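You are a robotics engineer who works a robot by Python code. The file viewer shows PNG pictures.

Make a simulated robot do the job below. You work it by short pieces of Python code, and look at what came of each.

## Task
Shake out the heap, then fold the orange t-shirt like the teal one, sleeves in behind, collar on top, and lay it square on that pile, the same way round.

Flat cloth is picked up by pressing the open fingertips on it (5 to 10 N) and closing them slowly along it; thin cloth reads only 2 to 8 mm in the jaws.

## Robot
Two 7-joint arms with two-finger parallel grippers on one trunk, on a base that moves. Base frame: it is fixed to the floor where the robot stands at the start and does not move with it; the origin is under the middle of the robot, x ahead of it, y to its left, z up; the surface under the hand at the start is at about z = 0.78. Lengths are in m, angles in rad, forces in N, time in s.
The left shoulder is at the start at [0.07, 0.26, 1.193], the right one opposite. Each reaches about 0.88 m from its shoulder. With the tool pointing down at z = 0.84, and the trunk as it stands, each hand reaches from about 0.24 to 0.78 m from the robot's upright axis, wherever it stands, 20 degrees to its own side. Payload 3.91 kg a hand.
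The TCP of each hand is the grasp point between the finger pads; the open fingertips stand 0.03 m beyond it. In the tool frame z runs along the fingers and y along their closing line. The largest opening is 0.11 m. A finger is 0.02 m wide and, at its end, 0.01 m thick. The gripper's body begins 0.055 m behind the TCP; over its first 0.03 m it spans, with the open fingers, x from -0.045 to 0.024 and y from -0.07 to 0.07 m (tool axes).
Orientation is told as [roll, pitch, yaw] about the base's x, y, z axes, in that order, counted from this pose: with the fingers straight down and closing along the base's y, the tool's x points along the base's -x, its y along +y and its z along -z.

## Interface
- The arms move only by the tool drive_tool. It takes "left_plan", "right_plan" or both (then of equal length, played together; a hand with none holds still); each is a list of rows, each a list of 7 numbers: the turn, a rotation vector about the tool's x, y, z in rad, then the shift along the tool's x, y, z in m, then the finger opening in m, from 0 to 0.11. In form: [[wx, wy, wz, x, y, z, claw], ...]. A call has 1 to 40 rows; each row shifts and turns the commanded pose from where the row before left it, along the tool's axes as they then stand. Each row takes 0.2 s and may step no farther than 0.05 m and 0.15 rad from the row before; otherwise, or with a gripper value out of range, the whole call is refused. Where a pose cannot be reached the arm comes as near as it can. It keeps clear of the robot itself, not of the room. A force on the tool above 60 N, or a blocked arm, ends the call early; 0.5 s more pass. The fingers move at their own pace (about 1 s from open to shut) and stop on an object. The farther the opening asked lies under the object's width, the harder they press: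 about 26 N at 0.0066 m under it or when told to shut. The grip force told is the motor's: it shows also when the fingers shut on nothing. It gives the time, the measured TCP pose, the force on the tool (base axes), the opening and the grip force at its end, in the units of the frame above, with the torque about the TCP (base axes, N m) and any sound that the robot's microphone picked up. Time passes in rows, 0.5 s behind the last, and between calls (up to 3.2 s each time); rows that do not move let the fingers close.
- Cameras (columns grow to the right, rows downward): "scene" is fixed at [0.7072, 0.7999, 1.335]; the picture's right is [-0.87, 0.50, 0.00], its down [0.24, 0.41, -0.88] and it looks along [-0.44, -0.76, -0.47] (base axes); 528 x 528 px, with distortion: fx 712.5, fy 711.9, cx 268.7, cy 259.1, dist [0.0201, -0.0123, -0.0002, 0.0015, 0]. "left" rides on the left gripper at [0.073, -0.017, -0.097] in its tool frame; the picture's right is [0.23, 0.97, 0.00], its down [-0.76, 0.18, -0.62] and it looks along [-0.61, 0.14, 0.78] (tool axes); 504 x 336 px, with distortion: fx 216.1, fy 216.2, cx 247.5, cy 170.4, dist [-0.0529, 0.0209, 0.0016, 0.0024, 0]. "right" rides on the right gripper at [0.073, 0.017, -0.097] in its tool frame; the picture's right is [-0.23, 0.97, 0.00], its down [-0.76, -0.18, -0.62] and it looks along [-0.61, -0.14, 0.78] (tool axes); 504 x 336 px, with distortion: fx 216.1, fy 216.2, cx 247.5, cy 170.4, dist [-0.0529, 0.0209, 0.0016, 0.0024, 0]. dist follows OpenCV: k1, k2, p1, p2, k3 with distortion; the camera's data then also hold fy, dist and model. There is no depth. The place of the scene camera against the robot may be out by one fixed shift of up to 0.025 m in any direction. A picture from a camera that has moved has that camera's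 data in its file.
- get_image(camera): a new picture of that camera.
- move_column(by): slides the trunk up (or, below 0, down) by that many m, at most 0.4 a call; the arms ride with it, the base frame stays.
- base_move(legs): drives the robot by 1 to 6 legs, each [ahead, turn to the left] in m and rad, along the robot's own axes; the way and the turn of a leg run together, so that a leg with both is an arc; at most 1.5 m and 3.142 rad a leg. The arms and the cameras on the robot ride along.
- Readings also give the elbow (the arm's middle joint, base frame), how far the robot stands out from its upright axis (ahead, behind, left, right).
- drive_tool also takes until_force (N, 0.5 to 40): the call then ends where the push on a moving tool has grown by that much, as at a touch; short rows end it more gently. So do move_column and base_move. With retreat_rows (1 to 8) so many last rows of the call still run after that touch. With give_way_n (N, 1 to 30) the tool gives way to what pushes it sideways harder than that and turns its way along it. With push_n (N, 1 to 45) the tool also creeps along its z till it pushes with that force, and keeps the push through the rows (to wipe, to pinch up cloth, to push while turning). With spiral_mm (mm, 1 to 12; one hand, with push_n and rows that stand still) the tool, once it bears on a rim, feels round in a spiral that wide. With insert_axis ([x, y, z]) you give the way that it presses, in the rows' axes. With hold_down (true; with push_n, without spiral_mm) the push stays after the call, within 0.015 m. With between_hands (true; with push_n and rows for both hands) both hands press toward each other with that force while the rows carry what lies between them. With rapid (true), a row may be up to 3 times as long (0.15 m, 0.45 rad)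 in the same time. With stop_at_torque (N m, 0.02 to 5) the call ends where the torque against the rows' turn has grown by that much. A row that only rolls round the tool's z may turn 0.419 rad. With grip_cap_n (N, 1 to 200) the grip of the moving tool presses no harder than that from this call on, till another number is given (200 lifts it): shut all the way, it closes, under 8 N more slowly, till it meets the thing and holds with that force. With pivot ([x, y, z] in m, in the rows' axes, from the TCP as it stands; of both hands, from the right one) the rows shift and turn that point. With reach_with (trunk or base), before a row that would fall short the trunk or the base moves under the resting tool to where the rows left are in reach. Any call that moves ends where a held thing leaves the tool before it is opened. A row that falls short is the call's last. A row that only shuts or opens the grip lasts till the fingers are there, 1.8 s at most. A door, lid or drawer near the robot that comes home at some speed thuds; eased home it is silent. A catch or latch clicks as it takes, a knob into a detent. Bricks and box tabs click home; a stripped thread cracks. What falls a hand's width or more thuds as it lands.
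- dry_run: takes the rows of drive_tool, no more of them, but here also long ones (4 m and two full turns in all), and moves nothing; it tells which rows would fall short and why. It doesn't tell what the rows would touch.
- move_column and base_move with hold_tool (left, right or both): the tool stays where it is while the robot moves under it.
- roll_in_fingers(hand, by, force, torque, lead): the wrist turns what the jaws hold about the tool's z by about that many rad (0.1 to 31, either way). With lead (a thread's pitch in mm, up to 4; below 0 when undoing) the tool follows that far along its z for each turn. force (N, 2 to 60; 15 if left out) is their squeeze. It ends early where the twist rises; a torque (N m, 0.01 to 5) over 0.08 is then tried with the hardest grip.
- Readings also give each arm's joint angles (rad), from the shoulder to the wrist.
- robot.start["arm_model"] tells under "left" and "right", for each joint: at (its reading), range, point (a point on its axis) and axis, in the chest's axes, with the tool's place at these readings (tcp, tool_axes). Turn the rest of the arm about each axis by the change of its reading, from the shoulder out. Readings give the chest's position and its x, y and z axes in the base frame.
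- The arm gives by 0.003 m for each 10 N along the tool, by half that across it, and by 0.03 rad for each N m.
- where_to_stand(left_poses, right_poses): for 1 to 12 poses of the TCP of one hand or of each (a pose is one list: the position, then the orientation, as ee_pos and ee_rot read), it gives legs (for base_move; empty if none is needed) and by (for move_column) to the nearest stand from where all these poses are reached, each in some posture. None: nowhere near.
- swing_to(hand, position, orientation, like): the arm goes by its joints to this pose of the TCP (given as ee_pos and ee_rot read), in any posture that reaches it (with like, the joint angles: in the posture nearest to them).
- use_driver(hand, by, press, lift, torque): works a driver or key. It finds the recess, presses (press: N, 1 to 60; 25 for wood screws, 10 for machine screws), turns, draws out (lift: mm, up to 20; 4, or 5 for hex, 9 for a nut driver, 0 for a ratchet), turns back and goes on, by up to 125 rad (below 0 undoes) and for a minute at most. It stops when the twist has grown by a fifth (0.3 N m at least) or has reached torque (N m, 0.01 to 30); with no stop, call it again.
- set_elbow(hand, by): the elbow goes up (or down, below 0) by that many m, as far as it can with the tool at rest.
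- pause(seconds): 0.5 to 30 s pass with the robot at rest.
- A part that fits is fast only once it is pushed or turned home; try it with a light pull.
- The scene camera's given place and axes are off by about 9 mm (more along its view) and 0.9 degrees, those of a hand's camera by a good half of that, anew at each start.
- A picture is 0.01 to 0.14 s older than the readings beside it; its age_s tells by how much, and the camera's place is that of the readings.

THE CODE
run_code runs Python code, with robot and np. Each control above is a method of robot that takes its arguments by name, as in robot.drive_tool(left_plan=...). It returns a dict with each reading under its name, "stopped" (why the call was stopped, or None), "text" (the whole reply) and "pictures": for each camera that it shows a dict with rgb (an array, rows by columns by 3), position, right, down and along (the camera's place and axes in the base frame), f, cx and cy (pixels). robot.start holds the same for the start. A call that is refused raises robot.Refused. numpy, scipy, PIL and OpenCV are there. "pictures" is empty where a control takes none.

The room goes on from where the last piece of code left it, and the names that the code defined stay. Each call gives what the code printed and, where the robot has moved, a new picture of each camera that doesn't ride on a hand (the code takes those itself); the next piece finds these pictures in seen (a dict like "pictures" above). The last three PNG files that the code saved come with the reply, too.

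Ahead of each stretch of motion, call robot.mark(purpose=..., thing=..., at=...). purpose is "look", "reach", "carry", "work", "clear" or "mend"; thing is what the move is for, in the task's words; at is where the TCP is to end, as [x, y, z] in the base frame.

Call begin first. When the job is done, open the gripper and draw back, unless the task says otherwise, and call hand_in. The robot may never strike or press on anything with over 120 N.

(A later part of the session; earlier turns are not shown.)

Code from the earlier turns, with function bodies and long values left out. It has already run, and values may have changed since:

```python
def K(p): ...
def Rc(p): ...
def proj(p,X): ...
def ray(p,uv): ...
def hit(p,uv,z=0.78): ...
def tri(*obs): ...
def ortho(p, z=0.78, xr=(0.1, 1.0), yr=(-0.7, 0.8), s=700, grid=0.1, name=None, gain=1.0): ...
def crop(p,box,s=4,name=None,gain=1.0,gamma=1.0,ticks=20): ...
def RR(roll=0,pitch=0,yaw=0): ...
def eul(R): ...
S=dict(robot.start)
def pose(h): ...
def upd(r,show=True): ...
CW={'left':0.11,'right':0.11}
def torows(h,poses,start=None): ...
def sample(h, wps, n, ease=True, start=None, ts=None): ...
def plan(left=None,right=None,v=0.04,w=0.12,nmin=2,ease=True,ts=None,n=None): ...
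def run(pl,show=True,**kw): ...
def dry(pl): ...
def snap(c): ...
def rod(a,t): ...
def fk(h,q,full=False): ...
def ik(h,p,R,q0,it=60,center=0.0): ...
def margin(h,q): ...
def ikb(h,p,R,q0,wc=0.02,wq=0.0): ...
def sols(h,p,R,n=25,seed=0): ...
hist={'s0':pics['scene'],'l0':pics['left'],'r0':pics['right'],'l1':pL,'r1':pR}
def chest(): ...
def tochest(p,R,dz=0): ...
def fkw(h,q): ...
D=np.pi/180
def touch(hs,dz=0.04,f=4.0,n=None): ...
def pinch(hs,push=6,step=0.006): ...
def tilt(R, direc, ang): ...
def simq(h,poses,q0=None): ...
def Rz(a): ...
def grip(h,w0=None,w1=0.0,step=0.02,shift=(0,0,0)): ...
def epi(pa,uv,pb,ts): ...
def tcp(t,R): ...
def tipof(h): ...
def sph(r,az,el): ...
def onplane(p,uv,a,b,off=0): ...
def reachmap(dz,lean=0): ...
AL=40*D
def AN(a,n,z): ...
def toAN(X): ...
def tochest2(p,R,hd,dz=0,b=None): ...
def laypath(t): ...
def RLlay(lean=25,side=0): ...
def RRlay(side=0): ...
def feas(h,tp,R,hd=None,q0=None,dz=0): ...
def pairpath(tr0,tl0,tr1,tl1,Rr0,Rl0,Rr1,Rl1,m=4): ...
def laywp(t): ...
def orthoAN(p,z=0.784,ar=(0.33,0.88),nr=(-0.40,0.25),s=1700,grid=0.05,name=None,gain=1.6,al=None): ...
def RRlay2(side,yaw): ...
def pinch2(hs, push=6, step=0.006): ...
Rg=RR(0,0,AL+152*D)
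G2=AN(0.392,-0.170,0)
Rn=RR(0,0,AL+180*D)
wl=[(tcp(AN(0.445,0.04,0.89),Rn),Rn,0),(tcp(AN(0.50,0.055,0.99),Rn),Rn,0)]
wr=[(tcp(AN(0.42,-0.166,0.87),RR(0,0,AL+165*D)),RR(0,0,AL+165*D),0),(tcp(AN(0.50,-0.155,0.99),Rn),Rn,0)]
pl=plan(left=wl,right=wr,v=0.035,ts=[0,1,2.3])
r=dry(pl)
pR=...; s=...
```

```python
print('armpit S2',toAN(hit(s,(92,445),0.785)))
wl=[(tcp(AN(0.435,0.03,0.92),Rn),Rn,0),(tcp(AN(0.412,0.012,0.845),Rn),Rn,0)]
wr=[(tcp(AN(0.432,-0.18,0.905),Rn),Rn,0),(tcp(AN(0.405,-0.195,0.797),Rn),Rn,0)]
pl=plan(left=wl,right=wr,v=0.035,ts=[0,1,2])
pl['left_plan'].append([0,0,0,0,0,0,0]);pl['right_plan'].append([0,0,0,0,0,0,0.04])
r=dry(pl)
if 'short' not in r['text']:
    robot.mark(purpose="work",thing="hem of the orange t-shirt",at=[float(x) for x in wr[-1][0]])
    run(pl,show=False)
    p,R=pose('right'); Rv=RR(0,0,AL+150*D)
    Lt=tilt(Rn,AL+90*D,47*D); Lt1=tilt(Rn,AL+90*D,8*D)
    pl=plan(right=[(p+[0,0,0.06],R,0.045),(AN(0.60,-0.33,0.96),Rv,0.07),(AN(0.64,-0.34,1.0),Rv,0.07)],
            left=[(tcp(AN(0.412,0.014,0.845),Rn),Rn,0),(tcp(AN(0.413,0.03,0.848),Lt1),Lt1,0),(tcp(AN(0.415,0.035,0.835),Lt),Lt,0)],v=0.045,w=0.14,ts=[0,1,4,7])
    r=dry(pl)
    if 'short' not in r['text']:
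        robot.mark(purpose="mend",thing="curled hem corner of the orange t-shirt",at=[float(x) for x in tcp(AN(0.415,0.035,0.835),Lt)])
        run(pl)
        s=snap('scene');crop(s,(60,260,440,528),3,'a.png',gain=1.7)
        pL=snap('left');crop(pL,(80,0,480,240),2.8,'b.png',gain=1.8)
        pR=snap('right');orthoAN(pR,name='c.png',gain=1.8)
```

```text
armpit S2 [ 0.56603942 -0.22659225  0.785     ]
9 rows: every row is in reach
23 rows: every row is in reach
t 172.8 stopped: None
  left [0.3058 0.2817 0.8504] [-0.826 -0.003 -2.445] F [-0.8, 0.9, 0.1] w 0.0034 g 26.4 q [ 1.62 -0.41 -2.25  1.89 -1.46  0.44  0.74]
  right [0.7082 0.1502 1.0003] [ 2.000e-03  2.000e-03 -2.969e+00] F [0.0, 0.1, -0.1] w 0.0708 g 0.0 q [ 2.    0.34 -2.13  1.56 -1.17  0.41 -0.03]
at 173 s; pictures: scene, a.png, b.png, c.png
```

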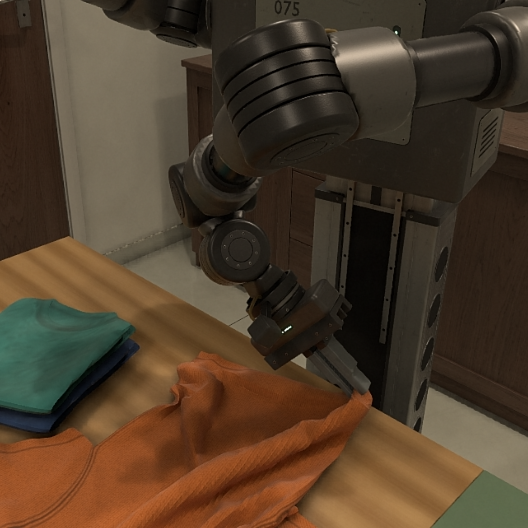

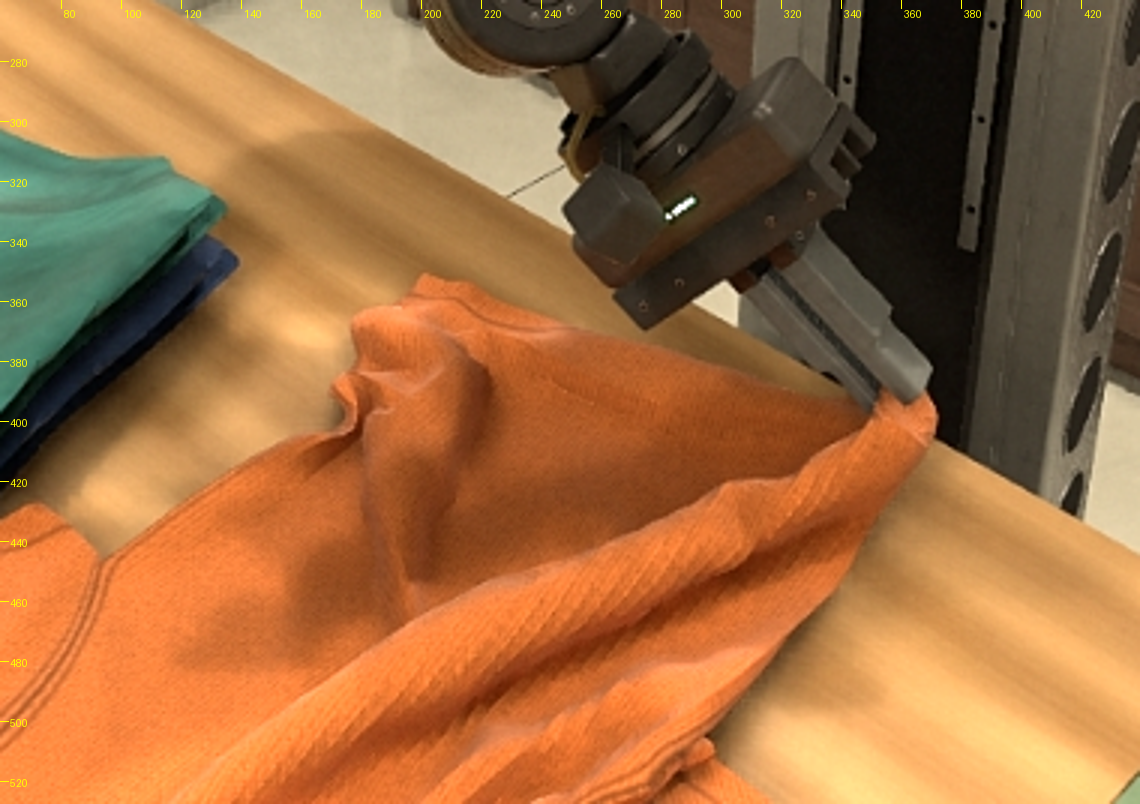

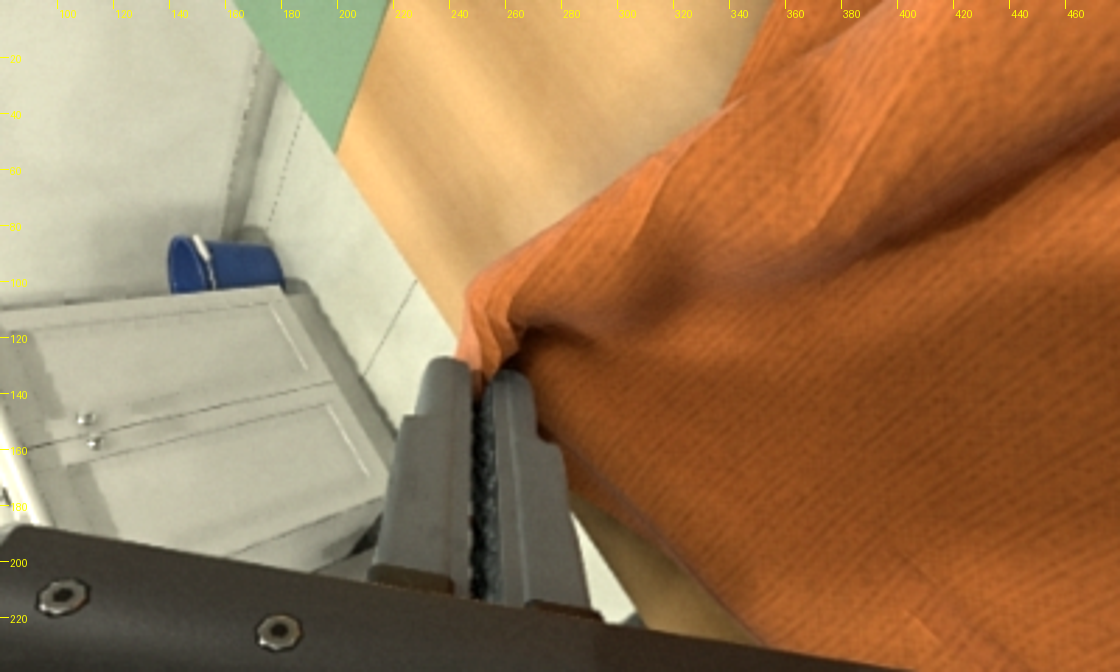

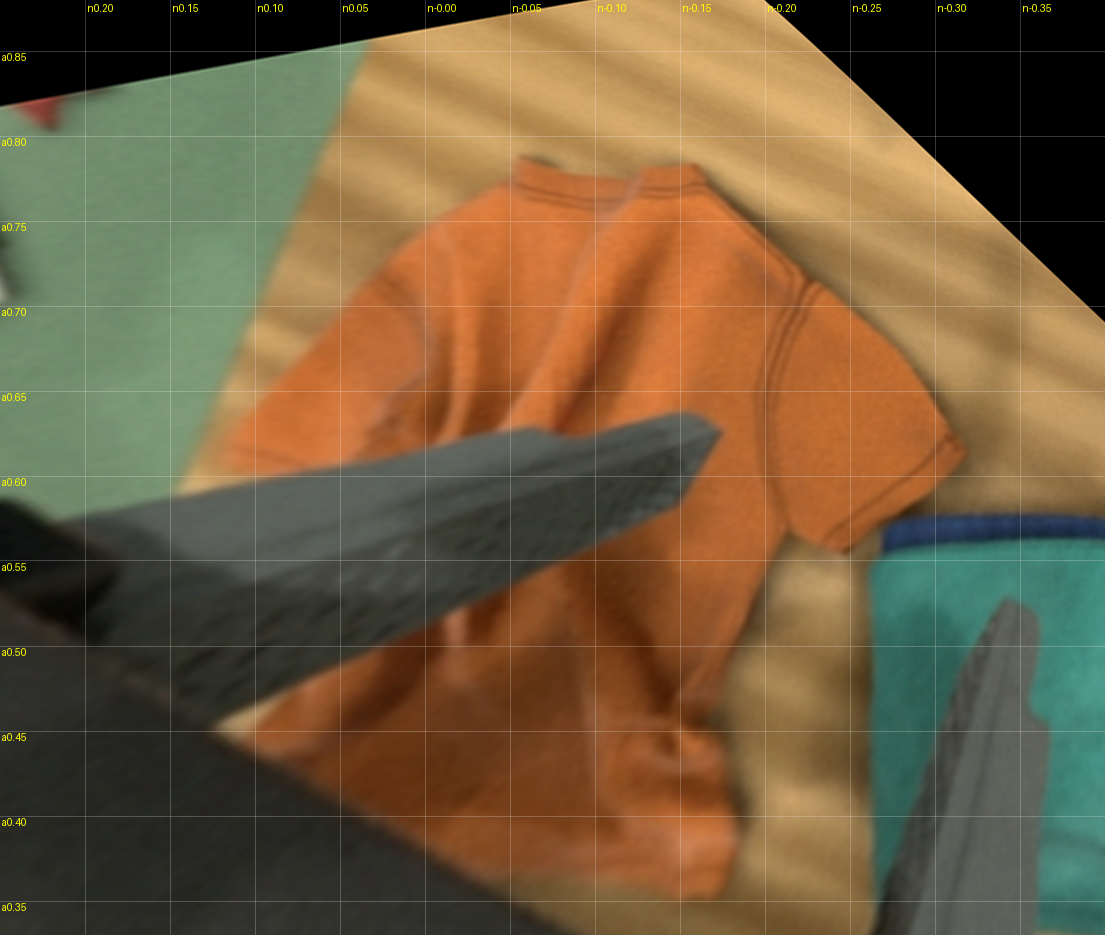

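```python
pl=plan(left=[(tcp(AN(0.40,0.015,0.797),Rn),Rn,0)],v=0.03,w=0.14)
pl['left_plan'].append([0,0,0,0,0,0,0.045])
robot.mark(purpose="clear",thing="hem of the orange t-shirt",at=[float(x) for x in AN(0.40,0.015,0.82)])
run(pl,show=False)
p,R=pose('left')
robot.mark(purpose="reach",thing="sleeves of the orange t-shirt",at=[float(x) for x in AN(0.63,0.08,0.98)])
pl=plan(left=[(p+[0,0,0.06],R,0.05),(AN(0.63,0.075,0.99),Rn,0.08)],right=[(AN(0.638,-0.33,0.99),RR(0,0,AL+158*D),0.07),(AN(0.63,-0.30,0.95),Rn,0.07)],v=0.045,w=0.14,ts=[0,1,4])
run(pl)
pL=snap('left');hist['l27']=pL;orthoAN(pL,name='b.png',ar=(0.40,0.78),nr=(-0.25,0.22),s=2300)
pR=snap('right');hist['r27']=pR;orthoAN(pR,name='c.png',ar=(0.40,0.78),nr=(-0.42,0.05),s=2300,gain=1.8)
```

```text
t 182.5 stopped: None
  left [0.4345 0.4624 0.9902] [ 2.00e-03  0.00e+00 -2.45e+00] F [0.0, 0.5, 0.3] w 0.0783 g 0.0 q [ 2.11  0.42 -2.22  1.94 -1.02  0.31  0.03]
  right [0.6756 0.1757 0.95  ] [ 0.000e+00 -2.000e-03 -2.447e+00] F [-0.2, 0.1, 0.3] w 0.0708 g 0.0 q [ 1.94  0.26 -2.18  1.61 -1.05  0.34 -0.41]
at 183 s; pictures: scene, b.png, c.png
```

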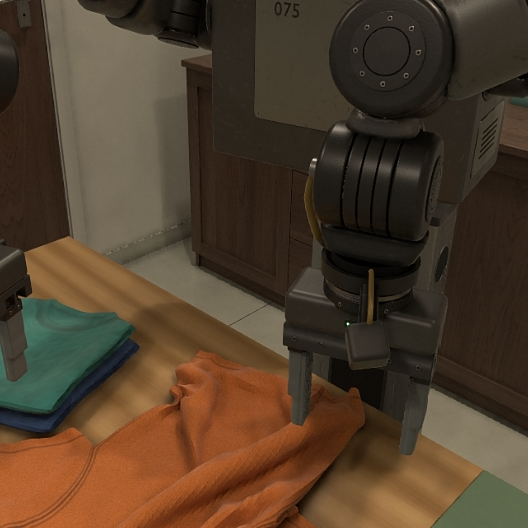

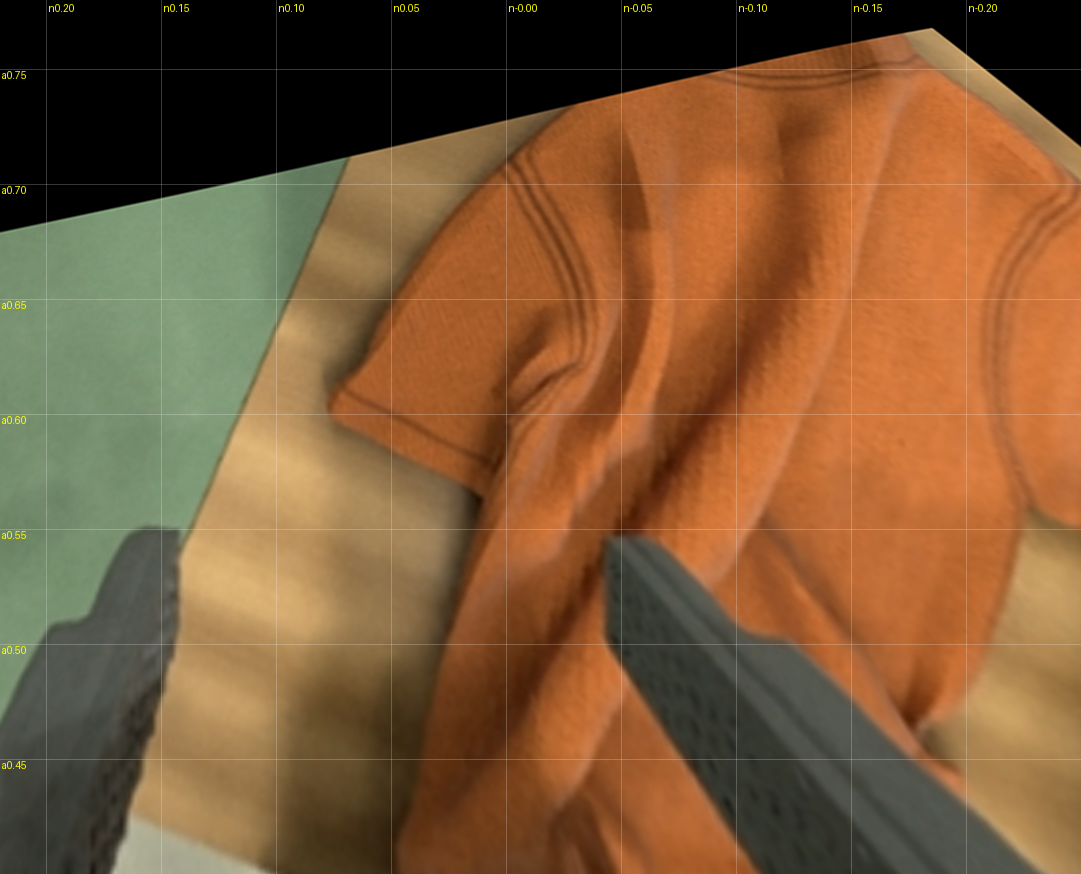

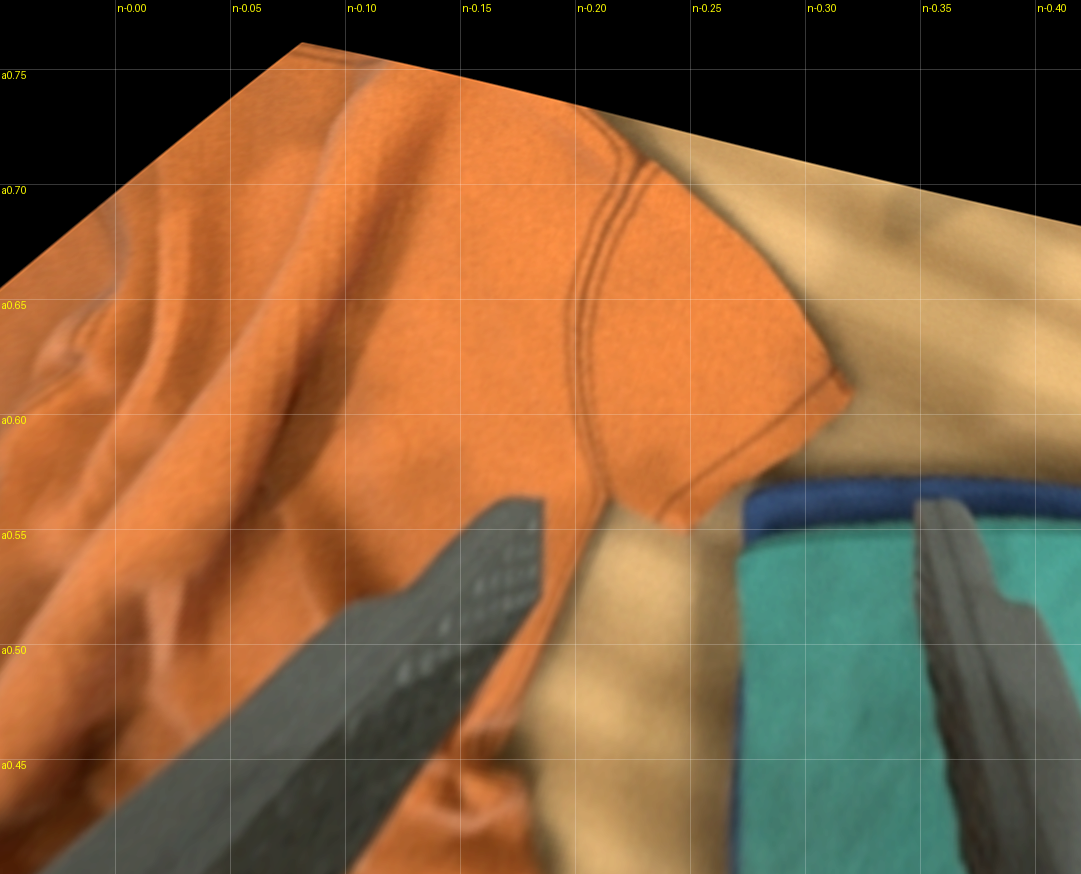

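```python
Lg=RR(0,0,AL+192*D); Rg=RR(0,0,AL+172*D); G=AN(0.611,0.063,0); G2=AN(0.613,-0.307,0)
pl=plan(left=[(G+[0,0,0.87],Lg,0.037),(G+[0,0,0.824],Lg,0.037)],right=[(G2+[0,0,0.865],Rg,0.037),(G2+[0,0,0.824],Rg,0.037)],v=0.035,ts=[0,2.5,4])
r=dry(pl)
if 'short' not in r['text']:
    robot.mark(purpose="reach",thing="sleeves of the orange t-shirt",at=[float(x) for x in G+[0,0,0.812]])
    run(pl,show=False); touch(['left','right'],0.02)
    pL=snap('left');crop(pL,(150,60,350,220),4,'b.png',gain=1.8,ticks=10)
    pR=snap('right');crop(pR,(130,60,330,220),4,'c.png',gain=1.8,ticks=10)
```

```text
7 rows: every row is in reach
t 185.8 stopped: stopped in row 4 (right hand): the force on the tool changed by as much as was asked; the commanded pose now lies on the row's line, as far along as the tool got
  left [0.4279 0.4408 0.8128] [ 0.    -0.003 -2.234] F [0.4, 0.4, 1.4] w 0.0354 g 0.1 q [ 1.64  0.4  -2.15  1.81 -1.02 -0.06  0.18]
  right [0.6671 0.1581 0.8128] [-2.00e-03  0.00e+00 -2.58e+00] F [0.1, 0.4, 1.7] w 0.037 g 0.0 q [ 1.65  0.28 -2.19  1.54 -0.97  0.1  -0.34]
at 186 s; pictures: scene, b.png, c.png
```

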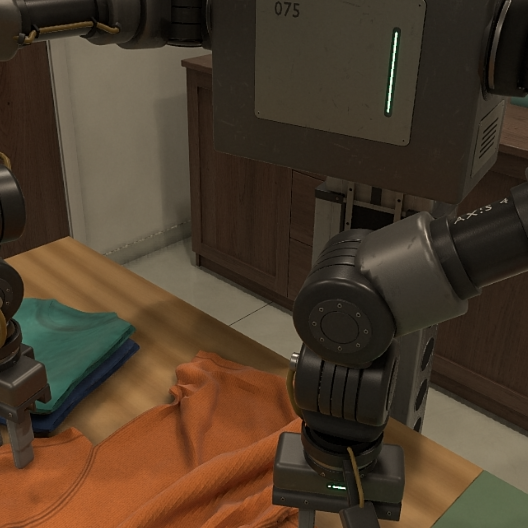

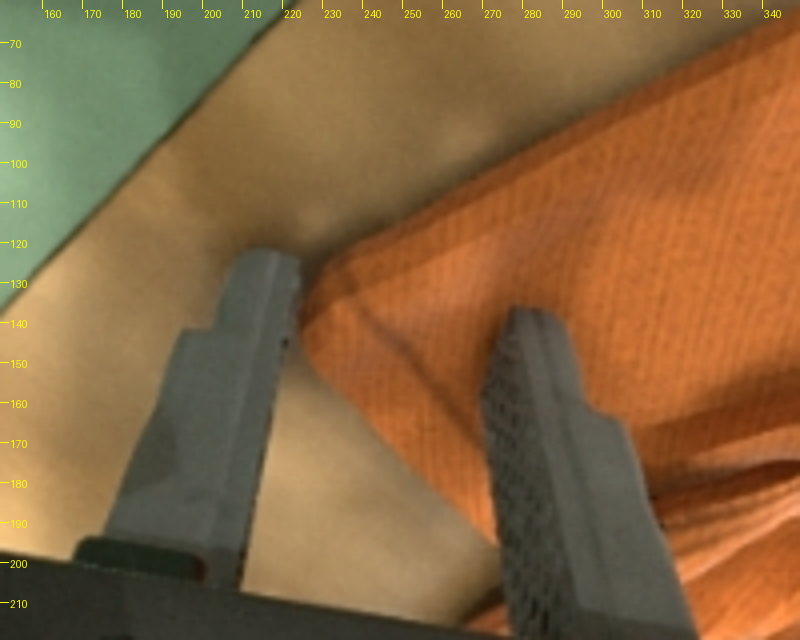

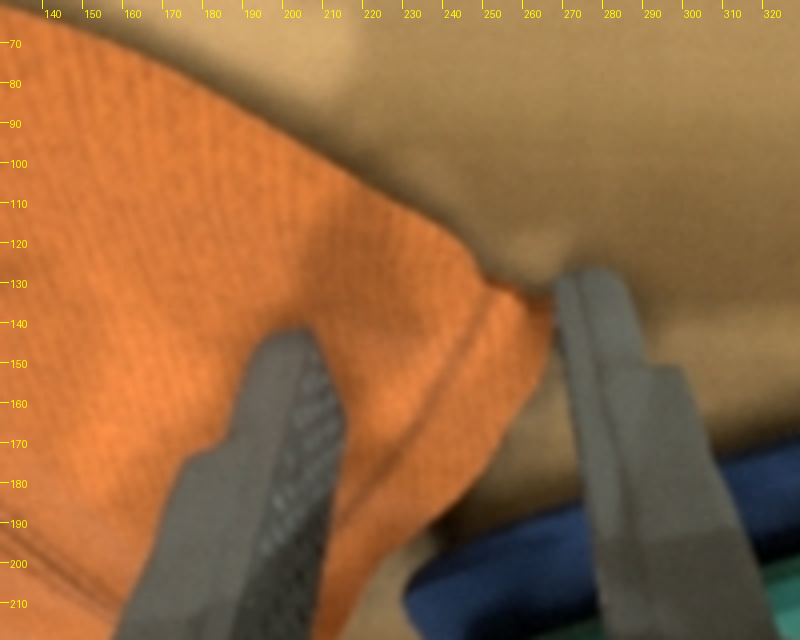

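```python
def pinch3(hs,push=5,step=0.007):
    n=int(np.ceil(max(CW[h] for h in hs)/step))
    pl={h+'_plan':[[0,0,0,0,0,0,float(CW[h])]]*1+[[0,0,0,0,0,0,float(CW[h]*(1-(i+1)/n))] for i in range(n)] for h in hs}
    return run(pl,push_n=push,grip_cap_n=20)
pinch3(['left','right'])
wl=[(tcp(AN(0.63,0.095,0.815),Rn),Rn,0),(tcp(AN(0.69,0.128,0.815),Rn),Rn,0)]
wr=[(tcp(AN(0.635,-0.305,0.815),Rn),Rn,0),(tcp(AN(0.69,-0.29,0.815),Rn),Rn,0)]
pl=plan(left=wl,right=wr,v=0.02,ts=[0,1,2.2])
r=dry(pl)
if 'short' not in r['text'] and min(S['left_width'],S['right_width'])>0.0015:
    robot.mark(purpose="work",thing="orange t-shirt (draw the sleeves apart)",at=[float(x) for x in wl[-1][0]])
    run(pl)
    s=snap('scene');crop(s,(0,280,400,528),3,'a.png',gain=1.7)
    pL=snap('left');crop(pL,(0,0,504,240),2.2,'b.png',gain=1.8)
    pR=snap('right');crop(pR,(0,0,504,240),2.2,'c.png',gain=1.8)
```

```text
t 188.8 stopped: None
  left [0.4275 0.4406 0.8123] [ 5.000e-03  2.000e-03 -2.232e+00] F [0.4, 0.0, 5.1] w 0.0032 g 19.6 q [ 1.64  0.4  -2.14  1.82 -1.02 -0.07  0.18]
  right [0.6663 0.1592 0.8124] [-7.00e-03  2.00e-03 -2.58e+00] F [-1.0, 0.8, 5.2] w 0.0039 g 23.2 q [ 1.65  0.28 -2.19  1.54 -0.97  0.1  -0.34]
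8 rows: every row is in reach
t 191.0 stopped: None
  left [0.4461 0.5421 0.8345] [-0.009 -0.004 -2.438] F [0.1, 1.0, 0.4] w 0.0032 g 19.6 q [ 1.69  0.49 -2.21  1.58 -1.    0.1  -0.32]
  right [0.7153 0.2211 0.8347] [ 2.000e-03  0.000e+00 -2.443e+00] F [-0.2, -0.4, 0.3] w 0.0038 g 22.9 q [ 1.62  0.11 -2.17  1.12 -1.04  0.29 -0.67]
at 191 s; pictures: scene, a.png, b.png, c.png
```

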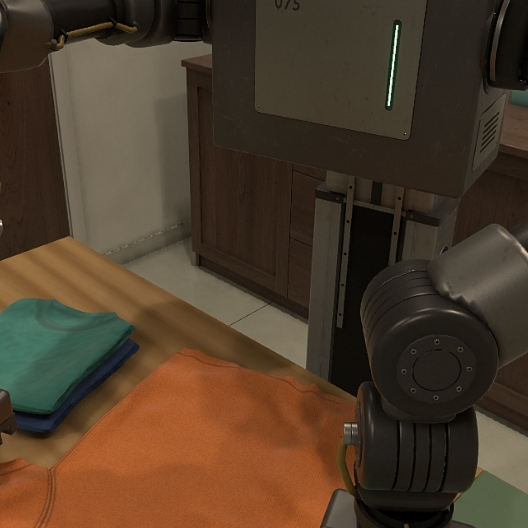

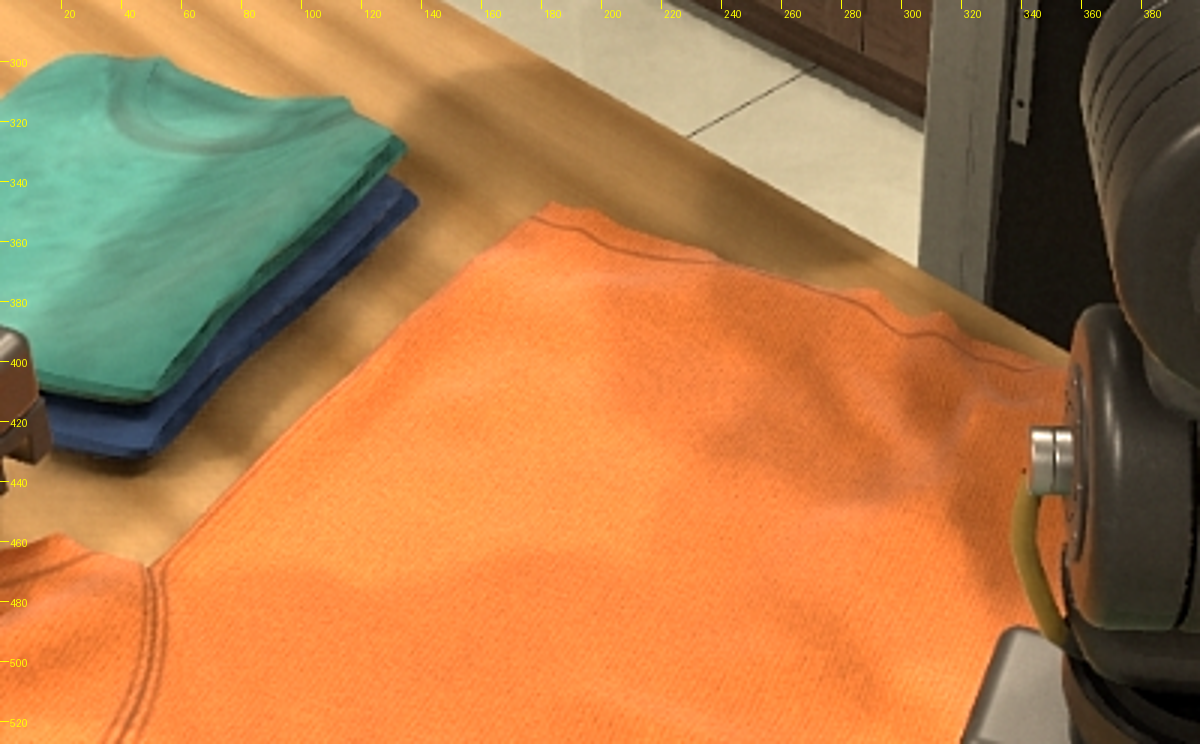

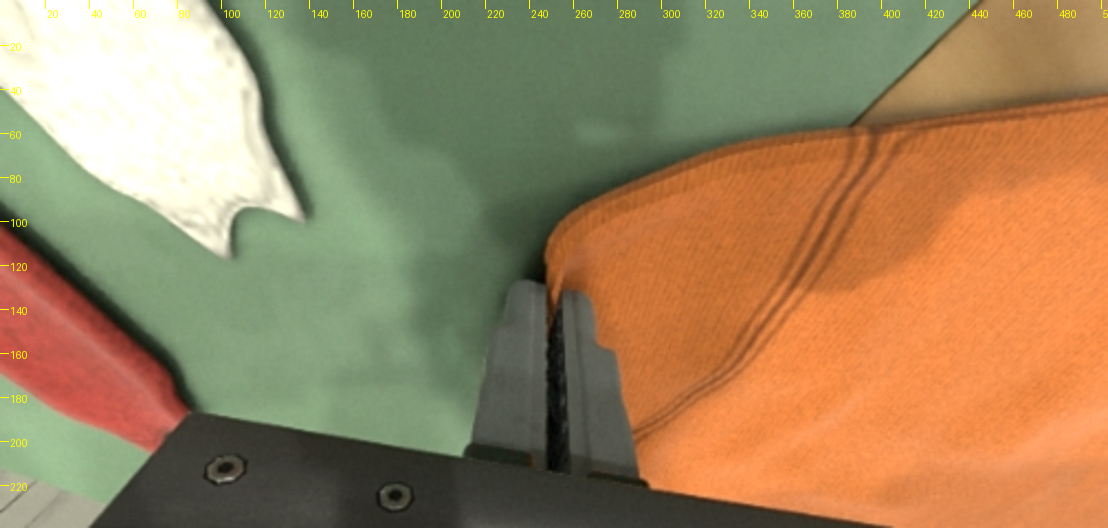

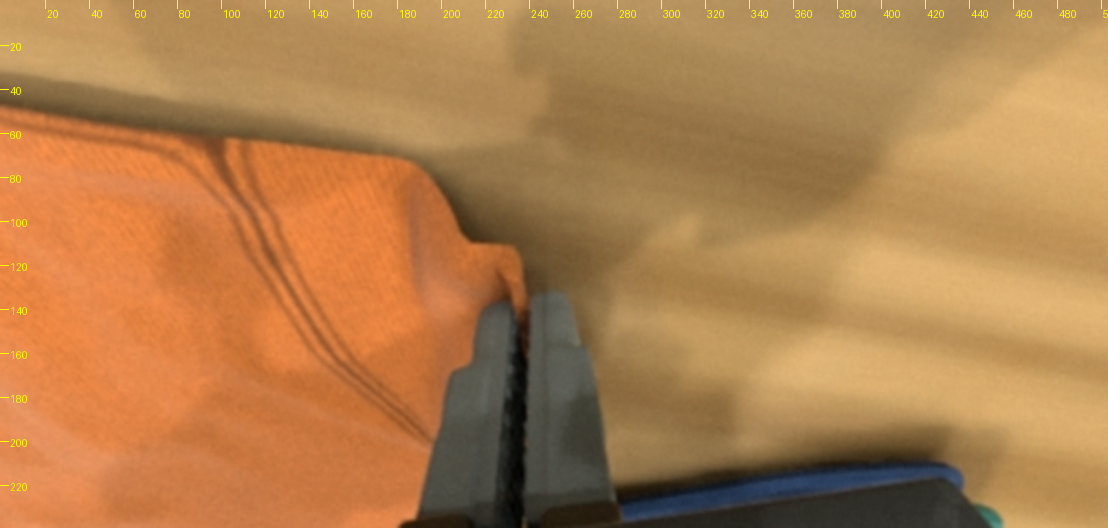

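```python
hist['s28']=s;hist['l28']=pL;hist['r28']=pR
orthoAN(s,name='a.png',ar=(0.33,0.72),nr=(-0.38,0.12),s=2200,gain=1.6)
orthoAN(pL,name='b.png',z=0.79,ar=(0.5,0.85),nr=(-0.2,0.25),s=2200)
orthoAN(pR,name='c.png',z=0.79,ar=(0.5,0.85),nr=(-0.4,0.05),s=2200)
print(S['chest position'])
```

```text
[0.1085, 0.0294, 1.2024]
at 191 s; pictures: a.png, b.png, c.png
```

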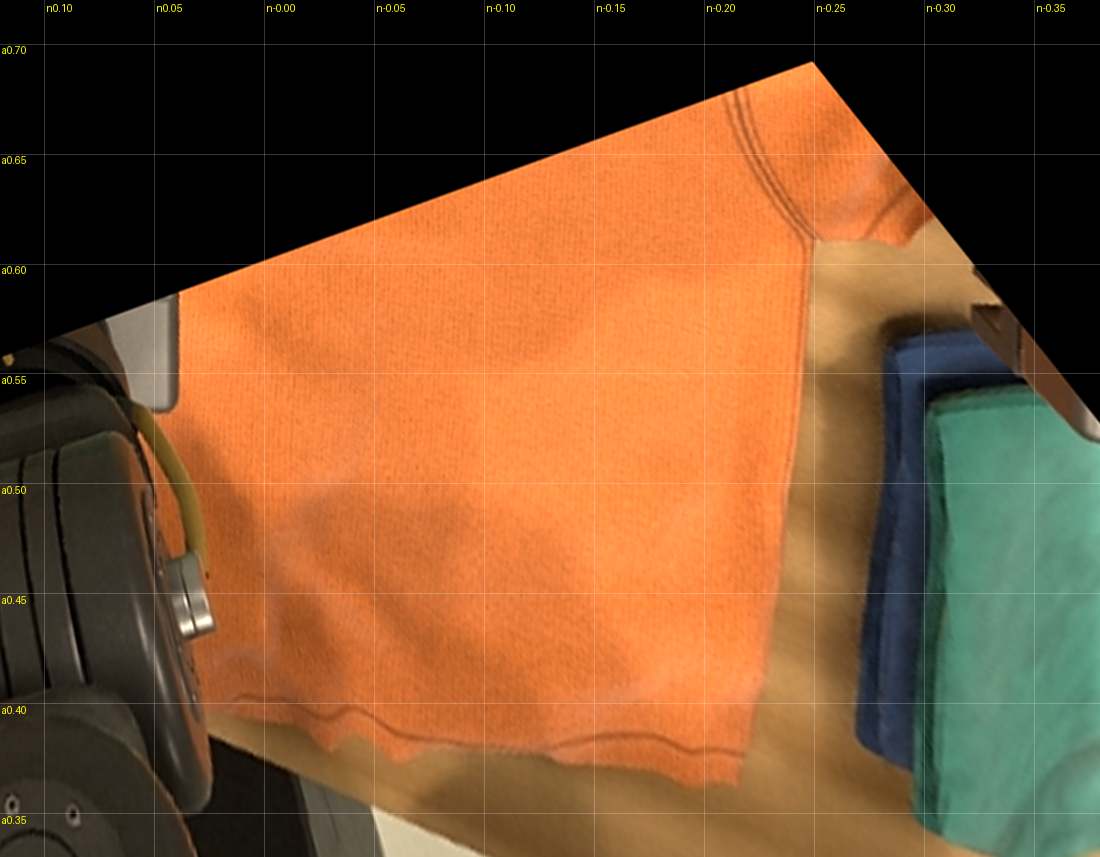

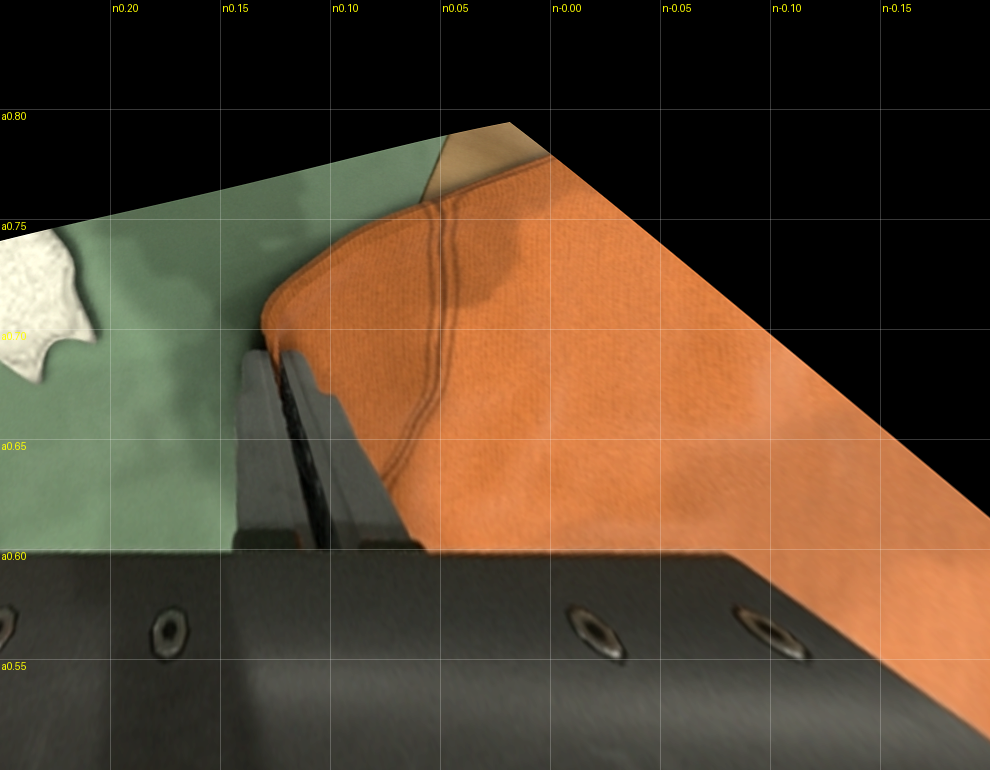

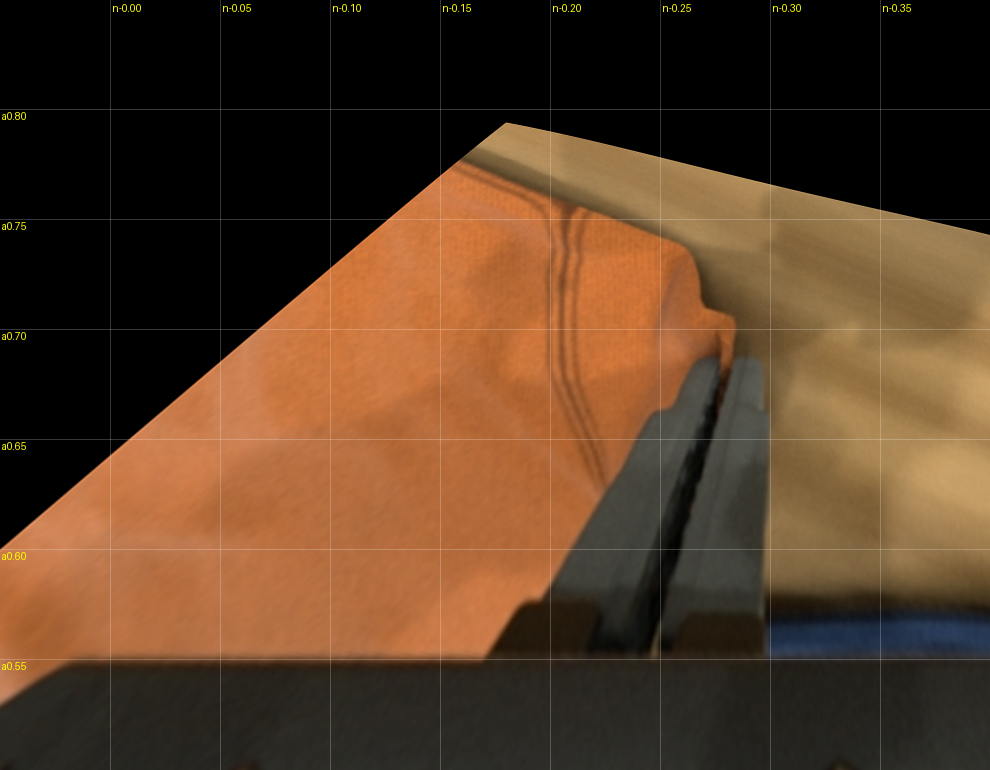

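```python
C=-0.079; AC=0.722
wl=[(tcp(AN(AC,C+0.209,0.813),Rn),Rn,0)]; wr=[(tcp(AN(AC,C-0.21,0.81),Rn),Rn,0)]
pl=plan(left=wl,right=wr,v=0.018)
r=dry(pl)
if 'short' not in r['text']:
    robot.mark(purpose="work",thing="orange t-shirt (draw it wholly onto the table)",at=[float(x) for x in wl[-1][0]])
    run(pl)
    Lf=lambda sd,ln=0: tilt(tilt(Rn,AL,ln*D),AL+np.pi/2,sd*D)
    wl=[(tcp(AN(AC,C+0.172,0.858),Lf(0,3)),Lf(0,3),0),(tcp(AN(AC,C+0.095,0.888),Lf(0,6)),Lf(0,6),0),(tcp(AN(AC,C+0.05,0.872),Lf(0,8)),Lf(0,8),0)]
    pl=plan(left=wl,v=0.028)
    r=dry(pl)
    if 'short' not in r['text']:
        robot.mark(purpose="work",thing="left sleeve of the orange t-shirt (fold it onto the back)",at=[float(x) for x in AN(AC,C-0.017,0.825)])
        run(pl)
        s=snap('scene');crop(s,(60,280,460,528),3,'a.png',gain=1.7)
        pL=snap('left');crop(pL,(0,0,504,240),2.2,'b.png',gain=1.8)
        pR=snap('right');crop(pR,(0,0,504,240),2.2,'c.png',gain=1.8)
```

```text
2 rows: every row is in reach
t 192.1 stopped: None
  left [0.4698 0.5632 0.8358] [ 0.     0.    -2.445] F [0.1, 0.5, 0.2] w 0.0032 g 18.7 q [ 1.68  0.45 -2.21  1.43 -0.99  0.18 -0.41]
  right [0.7382 0.243  0.832 ] [ 2.000e-03  0.000e+00 -2.443e+00] F [0.3, 0.0, -0.1] w 0.0038 g 22.9 q [ 1.58  0.01 -2.24  0.86 -1.04  0.42 -0.77]
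10 rows: every row is in reach
t 194.6 stopped: None
  left [0.5687 0.4406 0.8944] [ 0.005  0.134 -2.442] F [0.2, 0.1, 0.4] w 0.0032 g 20.1 q [ 1.73  0.17 -2.07  1.4  -1.1   0.1  -0.15]
  right [0.7392 0.2427 0.832 ] [ 2.000e-03  2.000e-03 -2.445e+00] F [-0.3, 0.3, 0.0] w 0.0038 g 23.3 q [ 1.58  0.01 -2.24  0.86 -1.04  0.42 -0.77]
at 195 s; pictures: scene, a.png, b.png, c.png
```

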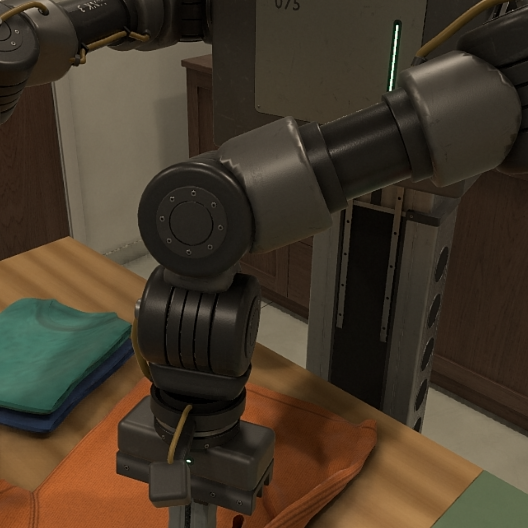

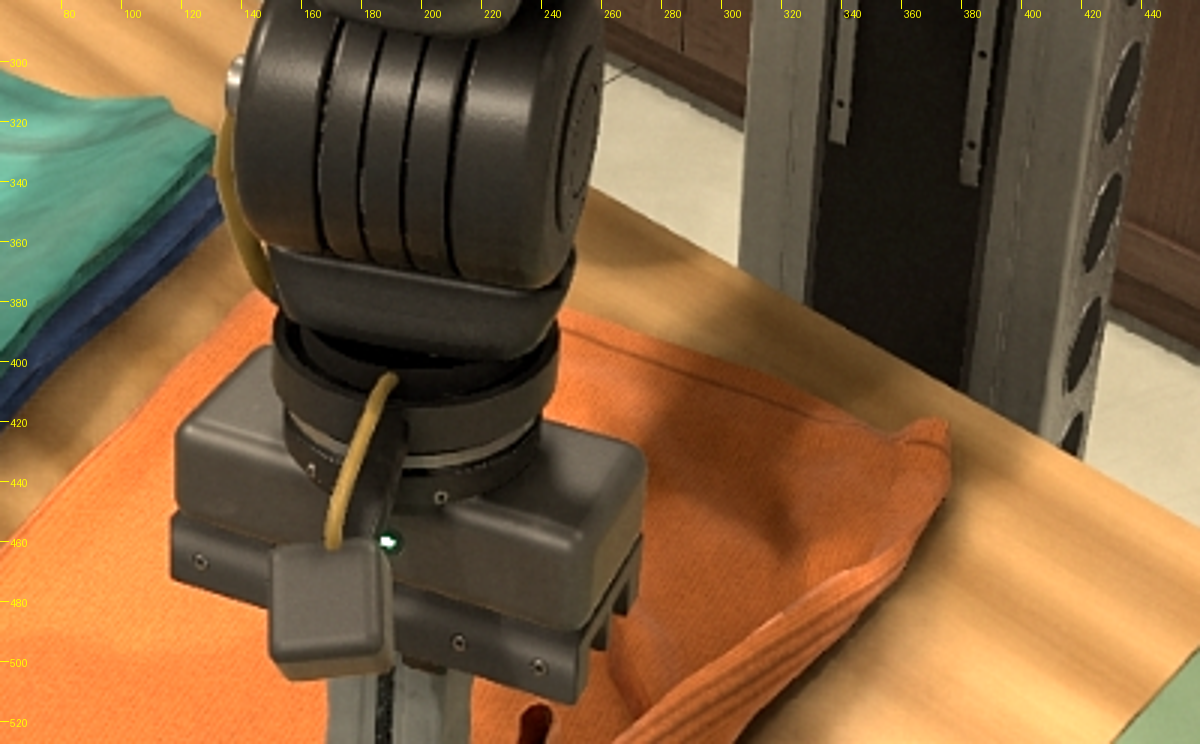

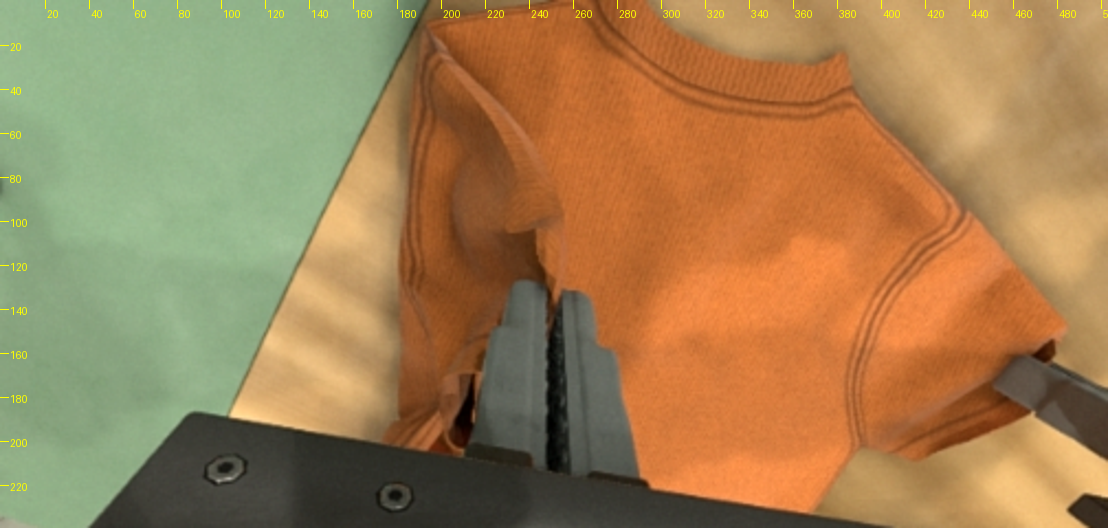

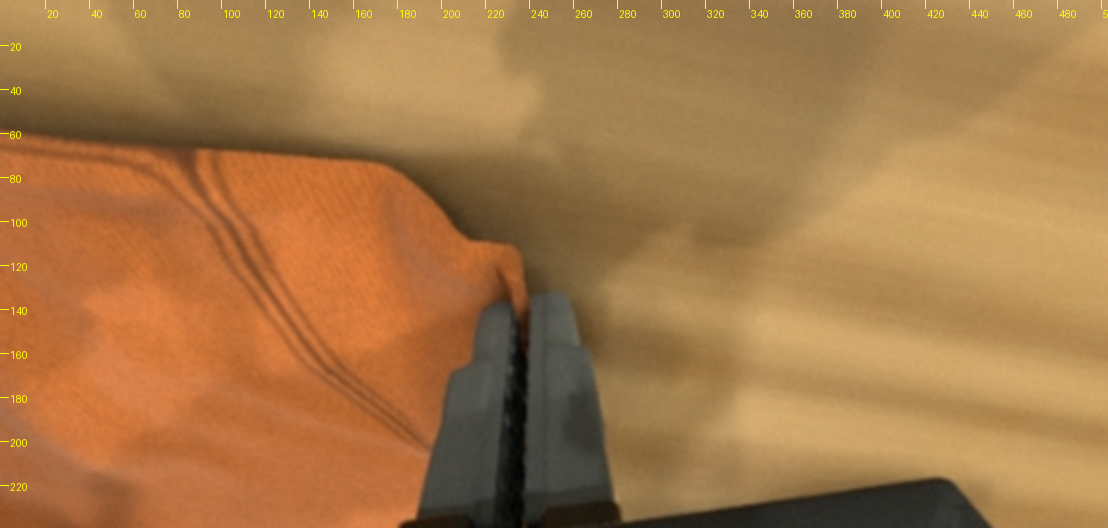

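```python
wl=[(tcp(AN(AC+0.002,C+0.01,0.842),Lf(0,8)),Lf(0,8),0),(tcp(AN(AC+0.003,C-0.017,0.806),Lf(0,8)),Lf(0,8),0)]
pl=plan(left=wl,v=0.022)
r=dry(pl)
if 'short' not in r['text']:
    run(pl)
    s=snap('scene');crop(s,(60,280,460,528),3,'a.png',gain=1.7)
    pL=snap('left');orthoAN(pL,name='b.png',z=0.79,ar=(0.55,0.88),nr=(-0.3,0.12),s=2400)
```

```text
6 rows: every row is in reach
t 196.4 stopped: None
  left [0.6154 0.3898 0.8278] [-2.00e-03  1.48e-01 -2.45e+00] F [0.0, 0.1, 0.4] w 0.0032 g 19.6 q [ 1.58 -0.05 -2.12  1.09 -1.05  0.1  -0.2 ]
  right [0.739 0.243 0.832] [ 2.000e-03  2.000e-03 -2.445e+00] F [0.1, 0.1, 0.2] w 0.0038 g 23.2 q [ 1.58  0.01 -2.24  0.86 -1.04  0.42 -0.77]
at 197 s; pictures: scene, a.png, b.png
```

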